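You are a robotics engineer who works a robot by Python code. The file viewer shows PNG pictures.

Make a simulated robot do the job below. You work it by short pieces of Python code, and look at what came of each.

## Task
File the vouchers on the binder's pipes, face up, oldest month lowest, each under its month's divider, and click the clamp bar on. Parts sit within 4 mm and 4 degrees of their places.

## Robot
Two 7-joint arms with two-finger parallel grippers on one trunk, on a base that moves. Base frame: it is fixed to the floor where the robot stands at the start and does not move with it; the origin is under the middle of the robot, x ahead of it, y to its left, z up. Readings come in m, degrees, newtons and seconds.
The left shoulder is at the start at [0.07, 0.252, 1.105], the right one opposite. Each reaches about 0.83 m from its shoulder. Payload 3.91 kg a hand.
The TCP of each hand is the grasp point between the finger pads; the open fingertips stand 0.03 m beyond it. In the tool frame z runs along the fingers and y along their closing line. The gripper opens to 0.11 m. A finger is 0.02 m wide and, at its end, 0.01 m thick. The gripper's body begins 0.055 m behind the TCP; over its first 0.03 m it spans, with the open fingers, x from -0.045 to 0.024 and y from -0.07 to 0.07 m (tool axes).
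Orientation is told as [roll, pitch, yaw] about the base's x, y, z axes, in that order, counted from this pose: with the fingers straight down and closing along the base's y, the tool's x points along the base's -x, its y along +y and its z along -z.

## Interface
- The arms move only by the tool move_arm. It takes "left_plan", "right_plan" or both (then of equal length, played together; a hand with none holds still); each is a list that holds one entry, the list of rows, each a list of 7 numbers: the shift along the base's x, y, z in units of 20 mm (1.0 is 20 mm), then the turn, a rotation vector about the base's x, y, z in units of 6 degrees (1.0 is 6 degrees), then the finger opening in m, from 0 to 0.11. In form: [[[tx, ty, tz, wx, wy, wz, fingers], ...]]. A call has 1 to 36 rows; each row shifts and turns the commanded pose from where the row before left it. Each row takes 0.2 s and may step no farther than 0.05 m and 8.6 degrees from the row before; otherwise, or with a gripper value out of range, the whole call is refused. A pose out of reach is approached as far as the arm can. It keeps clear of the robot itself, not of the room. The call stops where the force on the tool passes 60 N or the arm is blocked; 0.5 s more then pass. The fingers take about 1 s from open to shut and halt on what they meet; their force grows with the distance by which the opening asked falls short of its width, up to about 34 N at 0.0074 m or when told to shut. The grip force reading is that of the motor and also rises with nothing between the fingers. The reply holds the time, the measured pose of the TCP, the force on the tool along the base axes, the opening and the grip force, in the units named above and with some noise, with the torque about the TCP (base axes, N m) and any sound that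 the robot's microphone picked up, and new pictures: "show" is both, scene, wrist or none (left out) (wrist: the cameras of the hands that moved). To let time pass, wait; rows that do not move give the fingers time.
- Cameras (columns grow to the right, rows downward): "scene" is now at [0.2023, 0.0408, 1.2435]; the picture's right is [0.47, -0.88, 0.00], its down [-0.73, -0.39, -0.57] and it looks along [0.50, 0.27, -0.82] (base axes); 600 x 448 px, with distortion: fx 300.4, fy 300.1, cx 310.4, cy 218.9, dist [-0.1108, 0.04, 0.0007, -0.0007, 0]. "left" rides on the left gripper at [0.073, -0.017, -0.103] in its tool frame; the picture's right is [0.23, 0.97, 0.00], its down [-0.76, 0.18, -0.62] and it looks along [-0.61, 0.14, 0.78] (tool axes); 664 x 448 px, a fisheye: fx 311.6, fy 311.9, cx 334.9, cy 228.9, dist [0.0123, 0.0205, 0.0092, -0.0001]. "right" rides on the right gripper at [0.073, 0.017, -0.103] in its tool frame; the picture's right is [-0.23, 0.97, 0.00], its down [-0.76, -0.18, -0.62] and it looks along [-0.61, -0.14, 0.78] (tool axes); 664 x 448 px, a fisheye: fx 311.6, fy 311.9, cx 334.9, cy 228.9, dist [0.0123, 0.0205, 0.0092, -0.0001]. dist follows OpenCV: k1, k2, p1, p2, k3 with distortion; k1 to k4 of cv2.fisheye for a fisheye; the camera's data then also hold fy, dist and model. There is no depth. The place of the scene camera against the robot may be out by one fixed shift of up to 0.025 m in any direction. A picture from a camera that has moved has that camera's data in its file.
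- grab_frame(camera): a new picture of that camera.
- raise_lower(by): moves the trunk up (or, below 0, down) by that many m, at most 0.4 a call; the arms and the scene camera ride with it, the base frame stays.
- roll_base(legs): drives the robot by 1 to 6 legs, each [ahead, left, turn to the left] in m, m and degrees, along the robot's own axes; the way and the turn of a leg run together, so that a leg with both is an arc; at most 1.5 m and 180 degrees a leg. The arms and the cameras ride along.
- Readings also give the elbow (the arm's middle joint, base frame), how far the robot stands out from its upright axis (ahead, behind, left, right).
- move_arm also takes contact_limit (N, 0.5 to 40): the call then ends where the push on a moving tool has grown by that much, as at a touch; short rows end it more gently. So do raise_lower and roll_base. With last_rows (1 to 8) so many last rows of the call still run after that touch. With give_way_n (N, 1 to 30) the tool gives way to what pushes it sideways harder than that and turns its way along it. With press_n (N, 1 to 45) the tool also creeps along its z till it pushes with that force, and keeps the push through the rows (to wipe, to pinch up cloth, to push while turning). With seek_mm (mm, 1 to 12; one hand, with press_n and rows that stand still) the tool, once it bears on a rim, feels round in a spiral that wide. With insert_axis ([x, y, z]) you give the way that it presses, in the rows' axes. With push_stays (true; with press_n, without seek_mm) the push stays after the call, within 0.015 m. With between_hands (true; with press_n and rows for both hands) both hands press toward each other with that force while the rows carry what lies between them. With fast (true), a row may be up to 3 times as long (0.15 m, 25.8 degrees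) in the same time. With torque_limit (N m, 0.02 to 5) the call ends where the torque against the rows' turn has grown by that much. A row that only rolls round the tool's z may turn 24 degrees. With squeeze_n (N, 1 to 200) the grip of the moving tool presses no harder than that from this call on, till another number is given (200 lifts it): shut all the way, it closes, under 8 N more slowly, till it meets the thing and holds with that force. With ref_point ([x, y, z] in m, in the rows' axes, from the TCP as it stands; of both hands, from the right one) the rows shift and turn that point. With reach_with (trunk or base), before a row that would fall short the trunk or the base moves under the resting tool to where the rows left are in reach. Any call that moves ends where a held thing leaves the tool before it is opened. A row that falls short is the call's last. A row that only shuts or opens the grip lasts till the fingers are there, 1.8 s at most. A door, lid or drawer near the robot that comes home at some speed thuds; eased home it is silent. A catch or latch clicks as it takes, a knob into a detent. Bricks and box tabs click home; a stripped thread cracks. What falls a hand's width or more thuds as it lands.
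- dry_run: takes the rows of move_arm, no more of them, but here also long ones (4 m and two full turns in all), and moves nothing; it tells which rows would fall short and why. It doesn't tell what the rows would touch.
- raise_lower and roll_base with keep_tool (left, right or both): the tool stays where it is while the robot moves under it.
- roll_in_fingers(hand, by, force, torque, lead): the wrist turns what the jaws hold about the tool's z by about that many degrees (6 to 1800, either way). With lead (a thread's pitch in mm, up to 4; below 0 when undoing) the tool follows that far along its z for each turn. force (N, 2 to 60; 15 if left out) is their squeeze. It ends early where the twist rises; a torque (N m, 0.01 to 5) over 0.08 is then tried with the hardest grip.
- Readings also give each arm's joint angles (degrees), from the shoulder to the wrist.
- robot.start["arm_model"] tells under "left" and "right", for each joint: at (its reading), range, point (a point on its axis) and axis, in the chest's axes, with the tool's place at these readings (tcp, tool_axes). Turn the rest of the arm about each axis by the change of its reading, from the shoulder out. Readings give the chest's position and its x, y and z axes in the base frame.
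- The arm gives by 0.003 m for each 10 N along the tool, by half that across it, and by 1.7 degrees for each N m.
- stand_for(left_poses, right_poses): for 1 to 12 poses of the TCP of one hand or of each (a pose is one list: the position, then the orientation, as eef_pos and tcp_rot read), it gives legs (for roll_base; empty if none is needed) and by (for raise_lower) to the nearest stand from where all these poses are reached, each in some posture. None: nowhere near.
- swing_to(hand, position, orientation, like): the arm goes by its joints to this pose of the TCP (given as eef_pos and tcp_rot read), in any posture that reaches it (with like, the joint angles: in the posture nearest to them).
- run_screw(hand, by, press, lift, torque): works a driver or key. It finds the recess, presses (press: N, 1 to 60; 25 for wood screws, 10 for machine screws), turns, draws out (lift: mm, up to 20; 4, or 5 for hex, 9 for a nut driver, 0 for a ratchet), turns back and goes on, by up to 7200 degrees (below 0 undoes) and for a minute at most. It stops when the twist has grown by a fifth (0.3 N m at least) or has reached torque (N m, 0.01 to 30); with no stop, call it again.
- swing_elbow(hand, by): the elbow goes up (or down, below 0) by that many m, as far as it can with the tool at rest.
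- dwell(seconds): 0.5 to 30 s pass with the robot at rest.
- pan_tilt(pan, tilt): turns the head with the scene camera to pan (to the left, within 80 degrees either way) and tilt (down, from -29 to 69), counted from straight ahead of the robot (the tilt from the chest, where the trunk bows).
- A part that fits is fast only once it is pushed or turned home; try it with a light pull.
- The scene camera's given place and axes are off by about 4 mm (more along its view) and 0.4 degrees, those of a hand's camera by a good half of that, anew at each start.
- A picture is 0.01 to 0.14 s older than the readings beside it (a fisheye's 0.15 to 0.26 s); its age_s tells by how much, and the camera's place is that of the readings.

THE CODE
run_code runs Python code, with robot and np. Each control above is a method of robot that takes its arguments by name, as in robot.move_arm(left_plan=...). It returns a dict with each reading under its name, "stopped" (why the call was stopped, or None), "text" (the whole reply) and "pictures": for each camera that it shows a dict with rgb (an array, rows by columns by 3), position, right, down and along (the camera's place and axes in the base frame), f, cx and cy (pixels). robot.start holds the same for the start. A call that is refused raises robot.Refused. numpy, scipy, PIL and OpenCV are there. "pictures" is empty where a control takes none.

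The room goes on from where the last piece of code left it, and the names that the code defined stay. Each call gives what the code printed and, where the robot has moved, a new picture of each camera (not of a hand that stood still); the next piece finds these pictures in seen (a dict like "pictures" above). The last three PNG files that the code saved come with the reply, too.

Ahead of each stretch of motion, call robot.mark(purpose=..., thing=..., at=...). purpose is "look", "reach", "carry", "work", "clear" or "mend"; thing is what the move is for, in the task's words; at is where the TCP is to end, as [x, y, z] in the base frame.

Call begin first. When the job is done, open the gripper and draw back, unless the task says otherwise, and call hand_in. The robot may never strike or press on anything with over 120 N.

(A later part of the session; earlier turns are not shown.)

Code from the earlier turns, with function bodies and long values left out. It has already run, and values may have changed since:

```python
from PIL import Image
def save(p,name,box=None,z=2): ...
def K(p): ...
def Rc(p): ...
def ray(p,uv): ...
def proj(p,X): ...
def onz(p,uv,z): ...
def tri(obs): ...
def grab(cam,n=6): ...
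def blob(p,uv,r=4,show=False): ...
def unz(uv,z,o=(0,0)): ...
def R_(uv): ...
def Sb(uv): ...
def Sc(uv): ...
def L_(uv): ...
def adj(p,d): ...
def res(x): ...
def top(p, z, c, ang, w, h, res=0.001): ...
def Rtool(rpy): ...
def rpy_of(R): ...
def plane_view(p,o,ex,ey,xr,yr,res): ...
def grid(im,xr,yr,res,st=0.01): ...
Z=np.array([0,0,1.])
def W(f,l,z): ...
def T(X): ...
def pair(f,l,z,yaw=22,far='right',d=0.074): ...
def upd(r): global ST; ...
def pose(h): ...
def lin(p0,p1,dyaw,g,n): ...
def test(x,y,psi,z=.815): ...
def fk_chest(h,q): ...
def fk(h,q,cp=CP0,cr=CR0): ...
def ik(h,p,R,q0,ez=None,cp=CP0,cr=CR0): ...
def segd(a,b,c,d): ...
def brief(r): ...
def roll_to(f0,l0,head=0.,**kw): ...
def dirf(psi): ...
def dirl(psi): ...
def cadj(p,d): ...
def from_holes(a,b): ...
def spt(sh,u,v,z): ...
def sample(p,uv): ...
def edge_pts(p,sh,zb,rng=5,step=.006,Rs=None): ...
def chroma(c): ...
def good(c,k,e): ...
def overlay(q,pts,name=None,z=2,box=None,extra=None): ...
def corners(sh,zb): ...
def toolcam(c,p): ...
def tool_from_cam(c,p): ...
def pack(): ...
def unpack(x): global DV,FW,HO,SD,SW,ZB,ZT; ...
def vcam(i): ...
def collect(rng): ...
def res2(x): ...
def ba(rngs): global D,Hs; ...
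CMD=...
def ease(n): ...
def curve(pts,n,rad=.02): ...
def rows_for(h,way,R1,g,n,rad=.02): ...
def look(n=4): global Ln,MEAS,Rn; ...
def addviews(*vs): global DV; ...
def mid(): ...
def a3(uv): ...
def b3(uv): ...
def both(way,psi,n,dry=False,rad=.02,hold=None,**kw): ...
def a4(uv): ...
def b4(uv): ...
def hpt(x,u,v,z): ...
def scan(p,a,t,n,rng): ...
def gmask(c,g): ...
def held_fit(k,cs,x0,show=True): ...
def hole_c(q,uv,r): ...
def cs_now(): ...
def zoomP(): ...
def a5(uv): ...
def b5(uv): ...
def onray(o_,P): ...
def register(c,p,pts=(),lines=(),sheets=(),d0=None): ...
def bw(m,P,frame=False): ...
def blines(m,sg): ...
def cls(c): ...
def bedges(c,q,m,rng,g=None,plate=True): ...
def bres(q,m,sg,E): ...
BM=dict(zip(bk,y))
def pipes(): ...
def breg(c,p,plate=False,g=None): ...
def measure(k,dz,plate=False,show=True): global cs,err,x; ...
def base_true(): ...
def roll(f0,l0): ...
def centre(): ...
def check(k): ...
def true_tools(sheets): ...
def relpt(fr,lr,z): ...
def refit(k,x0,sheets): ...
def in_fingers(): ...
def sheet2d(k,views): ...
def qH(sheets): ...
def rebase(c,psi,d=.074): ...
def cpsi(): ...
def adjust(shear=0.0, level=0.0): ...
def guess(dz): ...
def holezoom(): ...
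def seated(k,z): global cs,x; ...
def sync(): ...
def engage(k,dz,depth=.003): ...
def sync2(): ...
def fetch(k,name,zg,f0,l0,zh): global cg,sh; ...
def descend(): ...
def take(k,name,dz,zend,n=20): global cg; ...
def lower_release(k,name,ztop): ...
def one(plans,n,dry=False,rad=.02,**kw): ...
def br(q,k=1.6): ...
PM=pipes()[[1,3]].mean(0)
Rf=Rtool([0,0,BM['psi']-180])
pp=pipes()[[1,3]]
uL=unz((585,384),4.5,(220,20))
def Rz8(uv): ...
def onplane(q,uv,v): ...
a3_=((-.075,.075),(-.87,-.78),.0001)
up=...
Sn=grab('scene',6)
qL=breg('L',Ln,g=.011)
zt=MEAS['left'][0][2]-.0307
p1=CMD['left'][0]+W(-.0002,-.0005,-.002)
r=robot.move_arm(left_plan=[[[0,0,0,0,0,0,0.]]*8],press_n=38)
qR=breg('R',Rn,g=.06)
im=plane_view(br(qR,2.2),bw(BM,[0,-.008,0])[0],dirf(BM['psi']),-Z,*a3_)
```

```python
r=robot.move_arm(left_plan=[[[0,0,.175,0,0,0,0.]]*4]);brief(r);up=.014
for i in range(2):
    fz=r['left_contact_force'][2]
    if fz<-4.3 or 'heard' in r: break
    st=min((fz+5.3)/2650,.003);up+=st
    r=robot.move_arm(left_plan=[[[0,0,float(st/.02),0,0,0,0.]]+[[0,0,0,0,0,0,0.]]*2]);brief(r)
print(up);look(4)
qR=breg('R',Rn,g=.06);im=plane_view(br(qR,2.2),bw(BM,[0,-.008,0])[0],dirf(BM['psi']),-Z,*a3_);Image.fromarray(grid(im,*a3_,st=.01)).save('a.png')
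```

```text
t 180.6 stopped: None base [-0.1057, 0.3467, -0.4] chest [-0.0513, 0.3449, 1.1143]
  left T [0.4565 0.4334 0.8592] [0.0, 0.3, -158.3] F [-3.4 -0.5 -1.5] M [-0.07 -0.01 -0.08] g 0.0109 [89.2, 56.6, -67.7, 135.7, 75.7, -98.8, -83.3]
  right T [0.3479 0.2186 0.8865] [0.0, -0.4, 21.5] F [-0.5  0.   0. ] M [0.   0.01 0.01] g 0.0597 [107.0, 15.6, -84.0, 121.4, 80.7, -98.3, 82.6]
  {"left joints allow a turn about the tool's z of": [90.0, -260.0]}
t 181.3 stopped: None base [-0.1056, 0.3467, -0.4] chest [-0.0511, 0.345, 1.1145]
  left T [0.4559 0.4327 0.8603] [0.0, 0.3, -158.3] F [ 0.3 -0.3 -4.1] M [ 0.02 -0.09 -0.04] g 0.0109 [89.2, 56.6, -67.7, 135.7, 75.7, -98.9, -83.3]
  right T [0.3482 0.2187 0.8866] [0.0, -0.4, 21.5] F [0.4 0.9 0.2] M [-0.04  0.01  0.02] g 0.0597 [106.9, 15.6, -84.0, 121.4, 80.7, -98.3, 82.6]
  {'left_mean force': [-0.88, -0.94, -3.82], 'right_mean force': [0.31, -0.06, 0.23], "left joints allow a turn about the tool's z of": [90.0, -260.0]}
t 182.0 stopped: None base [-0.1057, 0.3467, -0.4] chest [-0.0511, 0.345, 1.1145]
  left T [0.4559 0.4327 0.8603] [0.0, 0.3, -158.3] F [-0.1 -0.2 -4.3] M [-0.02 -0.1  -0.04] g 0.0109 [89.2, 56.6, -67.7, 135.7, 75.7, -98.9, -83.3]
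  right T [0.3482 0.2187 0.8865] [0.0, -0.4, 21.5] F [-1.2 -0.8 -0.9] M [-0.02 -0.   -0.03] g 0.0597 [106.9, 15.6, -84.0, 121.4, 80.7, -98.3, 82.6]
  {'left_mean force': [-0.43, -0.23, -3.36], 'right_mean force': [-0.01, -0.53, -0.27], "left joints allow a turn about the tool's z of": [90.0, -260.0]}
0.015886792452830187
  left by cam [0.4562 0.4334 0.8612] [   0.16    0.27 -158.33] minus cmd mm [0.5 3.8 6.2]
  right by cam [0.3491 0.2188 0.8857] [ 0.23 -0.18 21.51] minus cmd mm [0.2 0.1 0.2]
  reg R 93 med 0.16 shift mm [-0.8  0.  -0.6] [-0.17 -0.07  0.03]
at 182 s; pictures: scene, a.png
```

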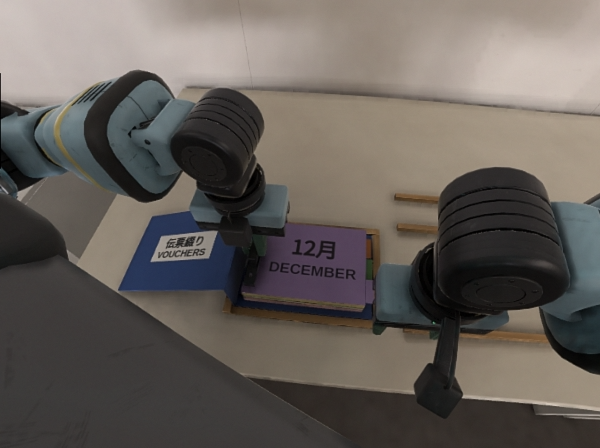

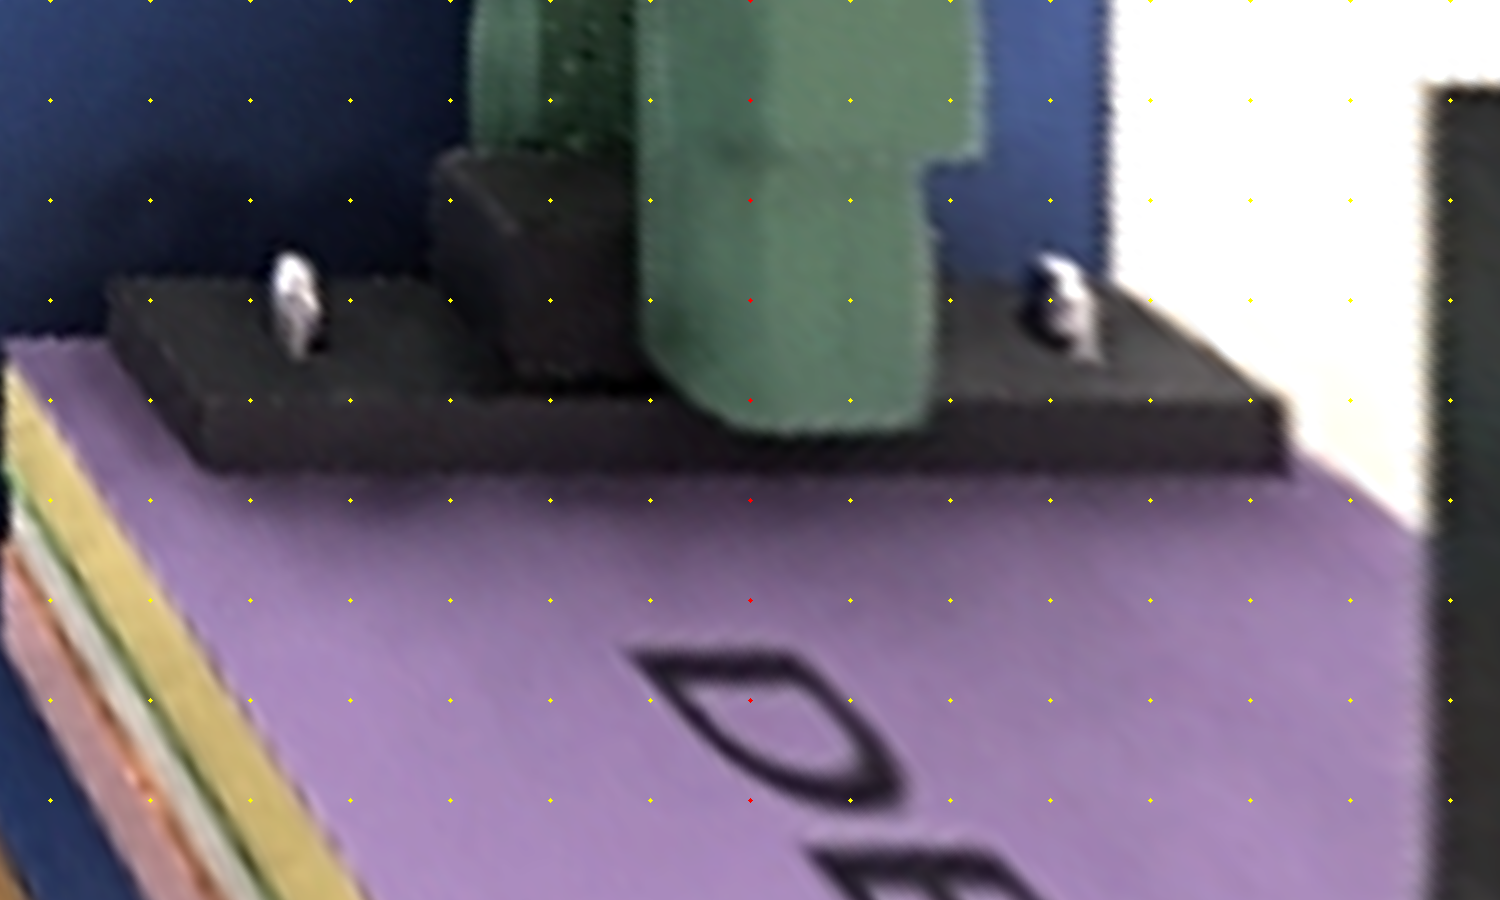

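```python
end=W(.50,.60,.96)
robot.mark(purpose='clear',thing='clamp bar',at=list(map(float,end)))
r=robot.move_arm(left_plan=[[[0,0,-.075,0,0,0,0.]]*2+[[0,0,0,0,0,0,.019]]]);brief(r)
assert r['left_grip_width']>.016
CMD['left']=(np.array(r['left_eef_pos']),Rf)
rows=rows_for('left',[CMD['left'][0]+Z*.075,end],Rf,.019,10,.03);z=0
for row in rows:
    if z>.04: row[6]=.08
    z+=row[2]*.02
d=robot.dry_run(left_plan=[rows])['text'];print(d);assert d.startswith('every')
r=robot.move_arm(left_plan=[rows]);brief(r);look(6);Sn=grab('scene',8)
qS=breg('S',Sn);qR=breg('R',Rn,g=.06)
im=plane_view(br(qR,2.2),bw(BM,[0,-.008,0])[0],dirf(BM['psi']),-Z,*a3_);Image.fromarray(grid(im,*a3_,st=.01)).save('a.png')
ideal=np.vstack([bw(BM,[[u*.064,v,.8187] for u in(1,-1) for v in(.012,-.170)]),bw(BM,[[u*.055,v*.008,.828] for u in(1,-1) for v in(1,-1)])])
overlay(br(qS,1.5),proj(qS,ideal),'b.png',5,(110,185,400,340));save(br(Rn,1.5),'c.png',(350,90,664,300),4.5)
```

```text
t 182.9 stopped: None base [-0.1056, 0.3467, -0.4] chest [-0.0511, 0.3449, 1.1145]
  left T [0.4564 0.4322 0.8581] [0.2, 0.4, -158.4] F [0.  0.3 0.3] M [-0.03  0.   -0.01] g 0.0188 [89.0, 56.6, -67.9, 135.6, 75.3, -98.7, -83.4]
  right T [0.3481 0.2186 0.8863] [0.0, -0.4, 21.5] F [ 0.7 -0.6  0.5] M [ 0.01 -0.03  0.01] g 0.0597 [106.9, 15.6, -84.0, 121.4, 80.6, -98.3, 82.6]
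  {"left joints allow a turn about the tool's z of": [90.0, -260.0]}
every row is in reach
t 185.3 stopped: None base [-0.1057, 0.3467, -0.4] chest [-0.0512, 0.345, 1.1145]
  left T [0.5027 0.6002 0.9584] [0.1, 0.0, -158.4] F [-0.2 -0.3 -0.3] M [-0.   -0.01 -0.06] g 0.0797 [91.6, 90.5, -52.7, 132.7, 96.6, -96.7, -115.4]
  right T [0.348  0.2186 0.8863] [0.0, -0.4, 21.5] F [-0.7 -0.1 -0.4] M [ 0.02 -0.01  0.  ] g 0.0597 [106.9, 15.6, -84.0, 121.4, 80.6, -98.3, 82.6]
  {"left joints allow a turn about the tool's z of": [50.0, -280.0]}
  left by cam [0.5011 0.6004 0.9599] [ 1.2000e-01 -9.0000e-02 -1.5829e+02] minus cmd mm [ 44.7 168.3 101.8]
  right by cam [0.349  0.2188 0.8856] [ 0.25 -0.18 21.5 ] minus cmd mm [0.1 0.1 0.1]
  reg S 182 med 0.25 shift mm [-0.3 -1.1 -1.5] [ 0.13 -0.06 -0.16]
  reg R 94 med 0.17 shift mm [-0.8 -0.1 -0.9] [-0.18 -0.    0.02]
at 185 s; pictures: scene, left, a.png, b.png, c.png
```

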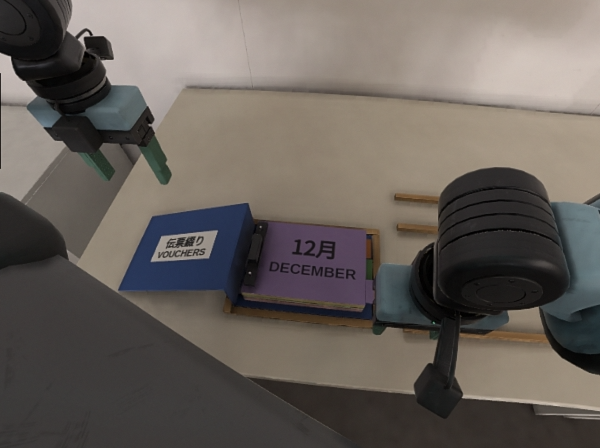

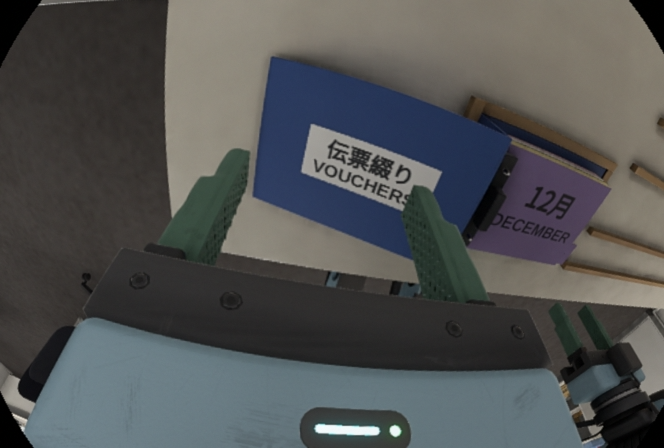

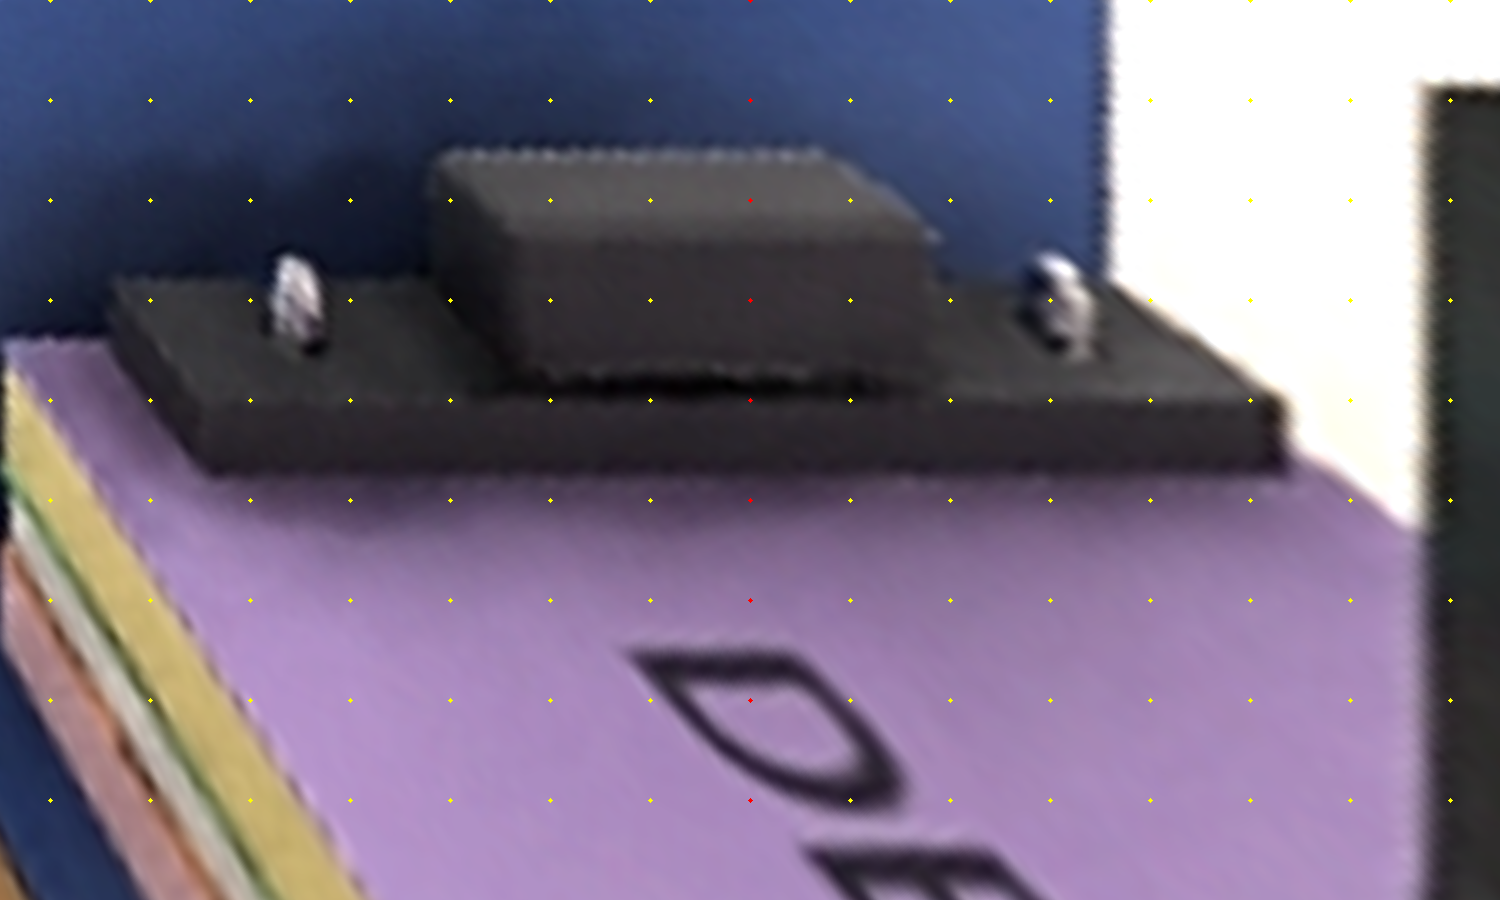

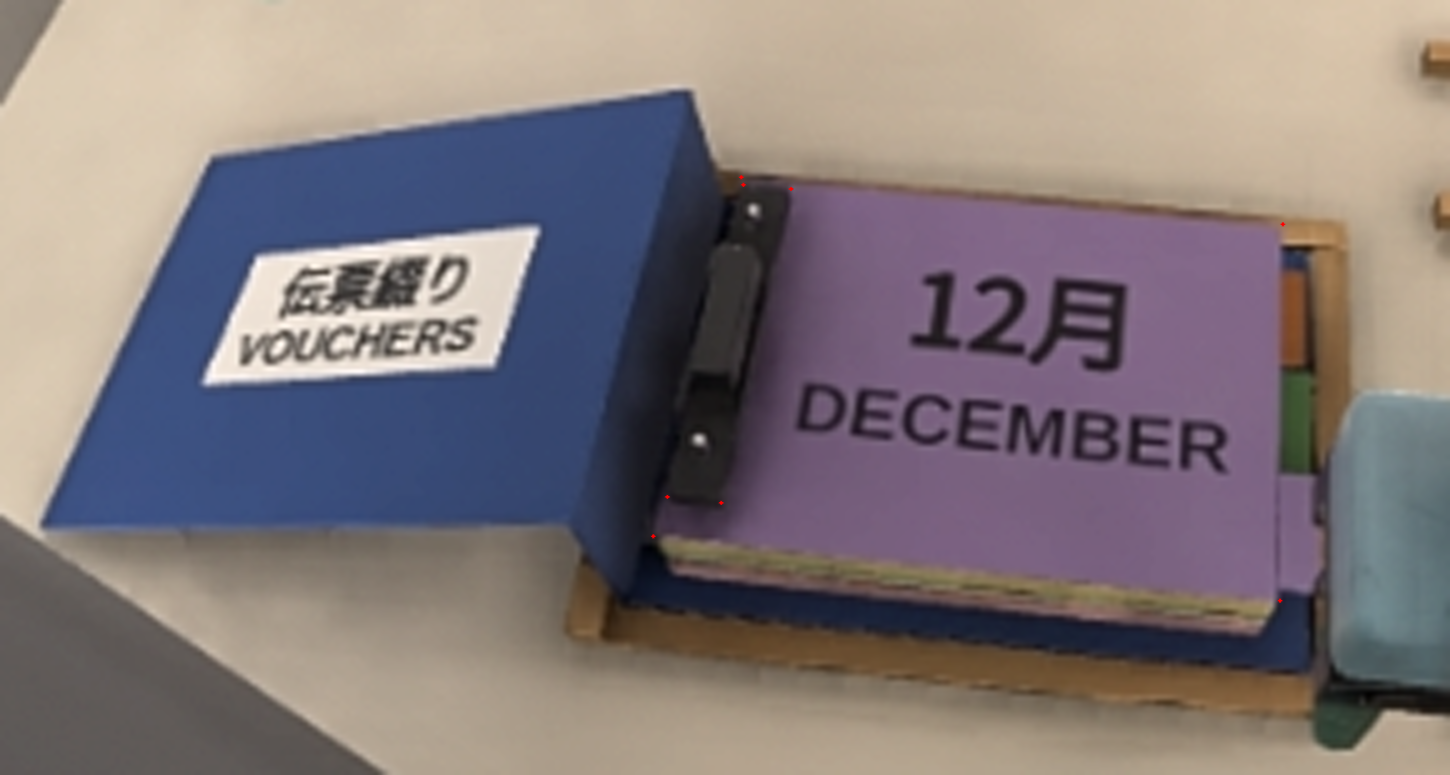

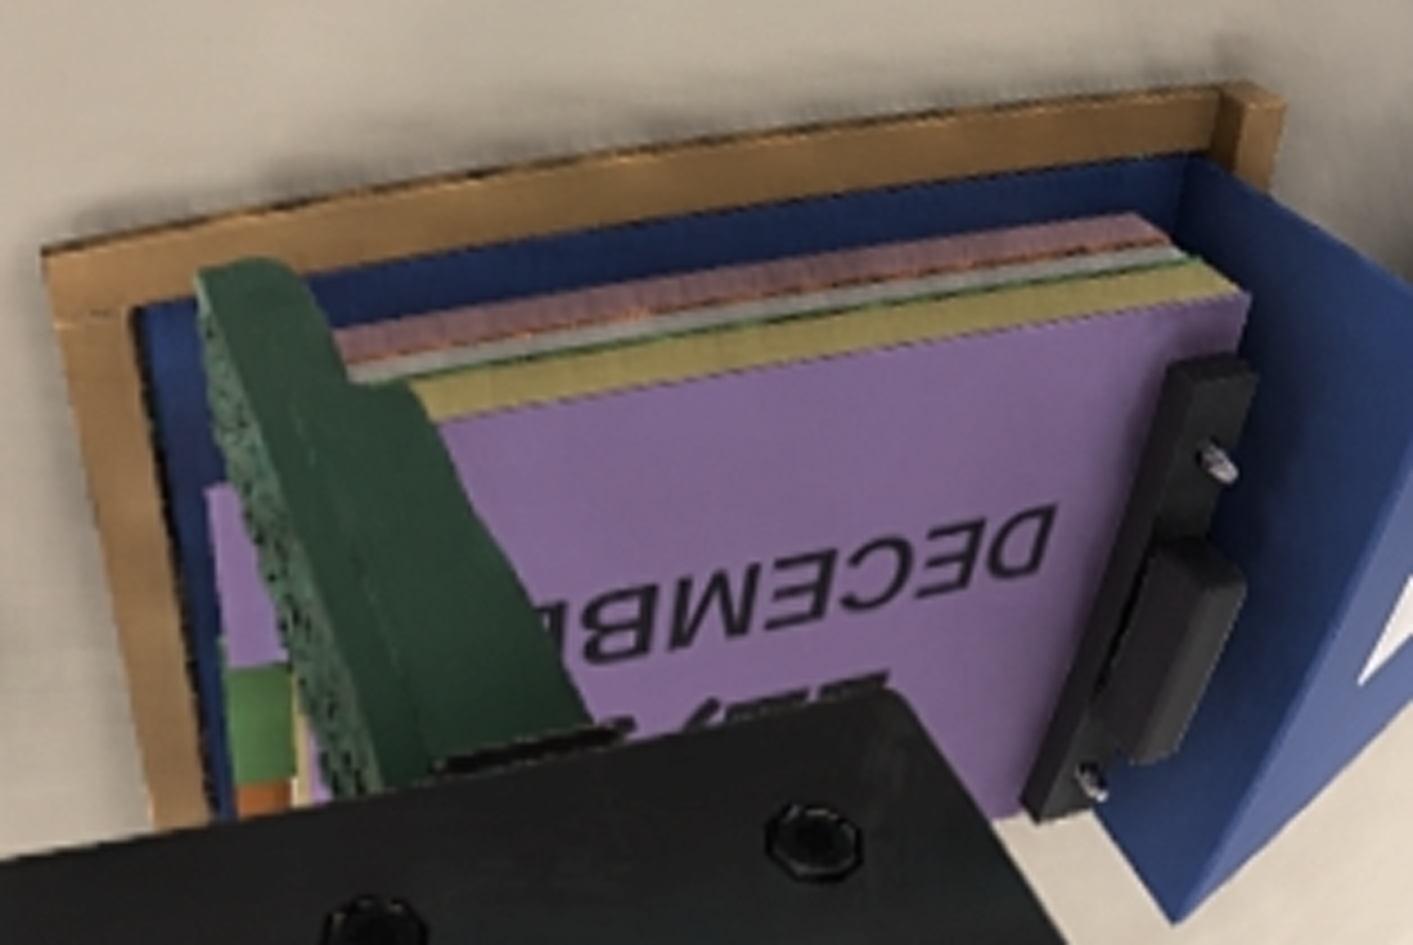

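Request:
hand_in()

```text
Handed in.
```

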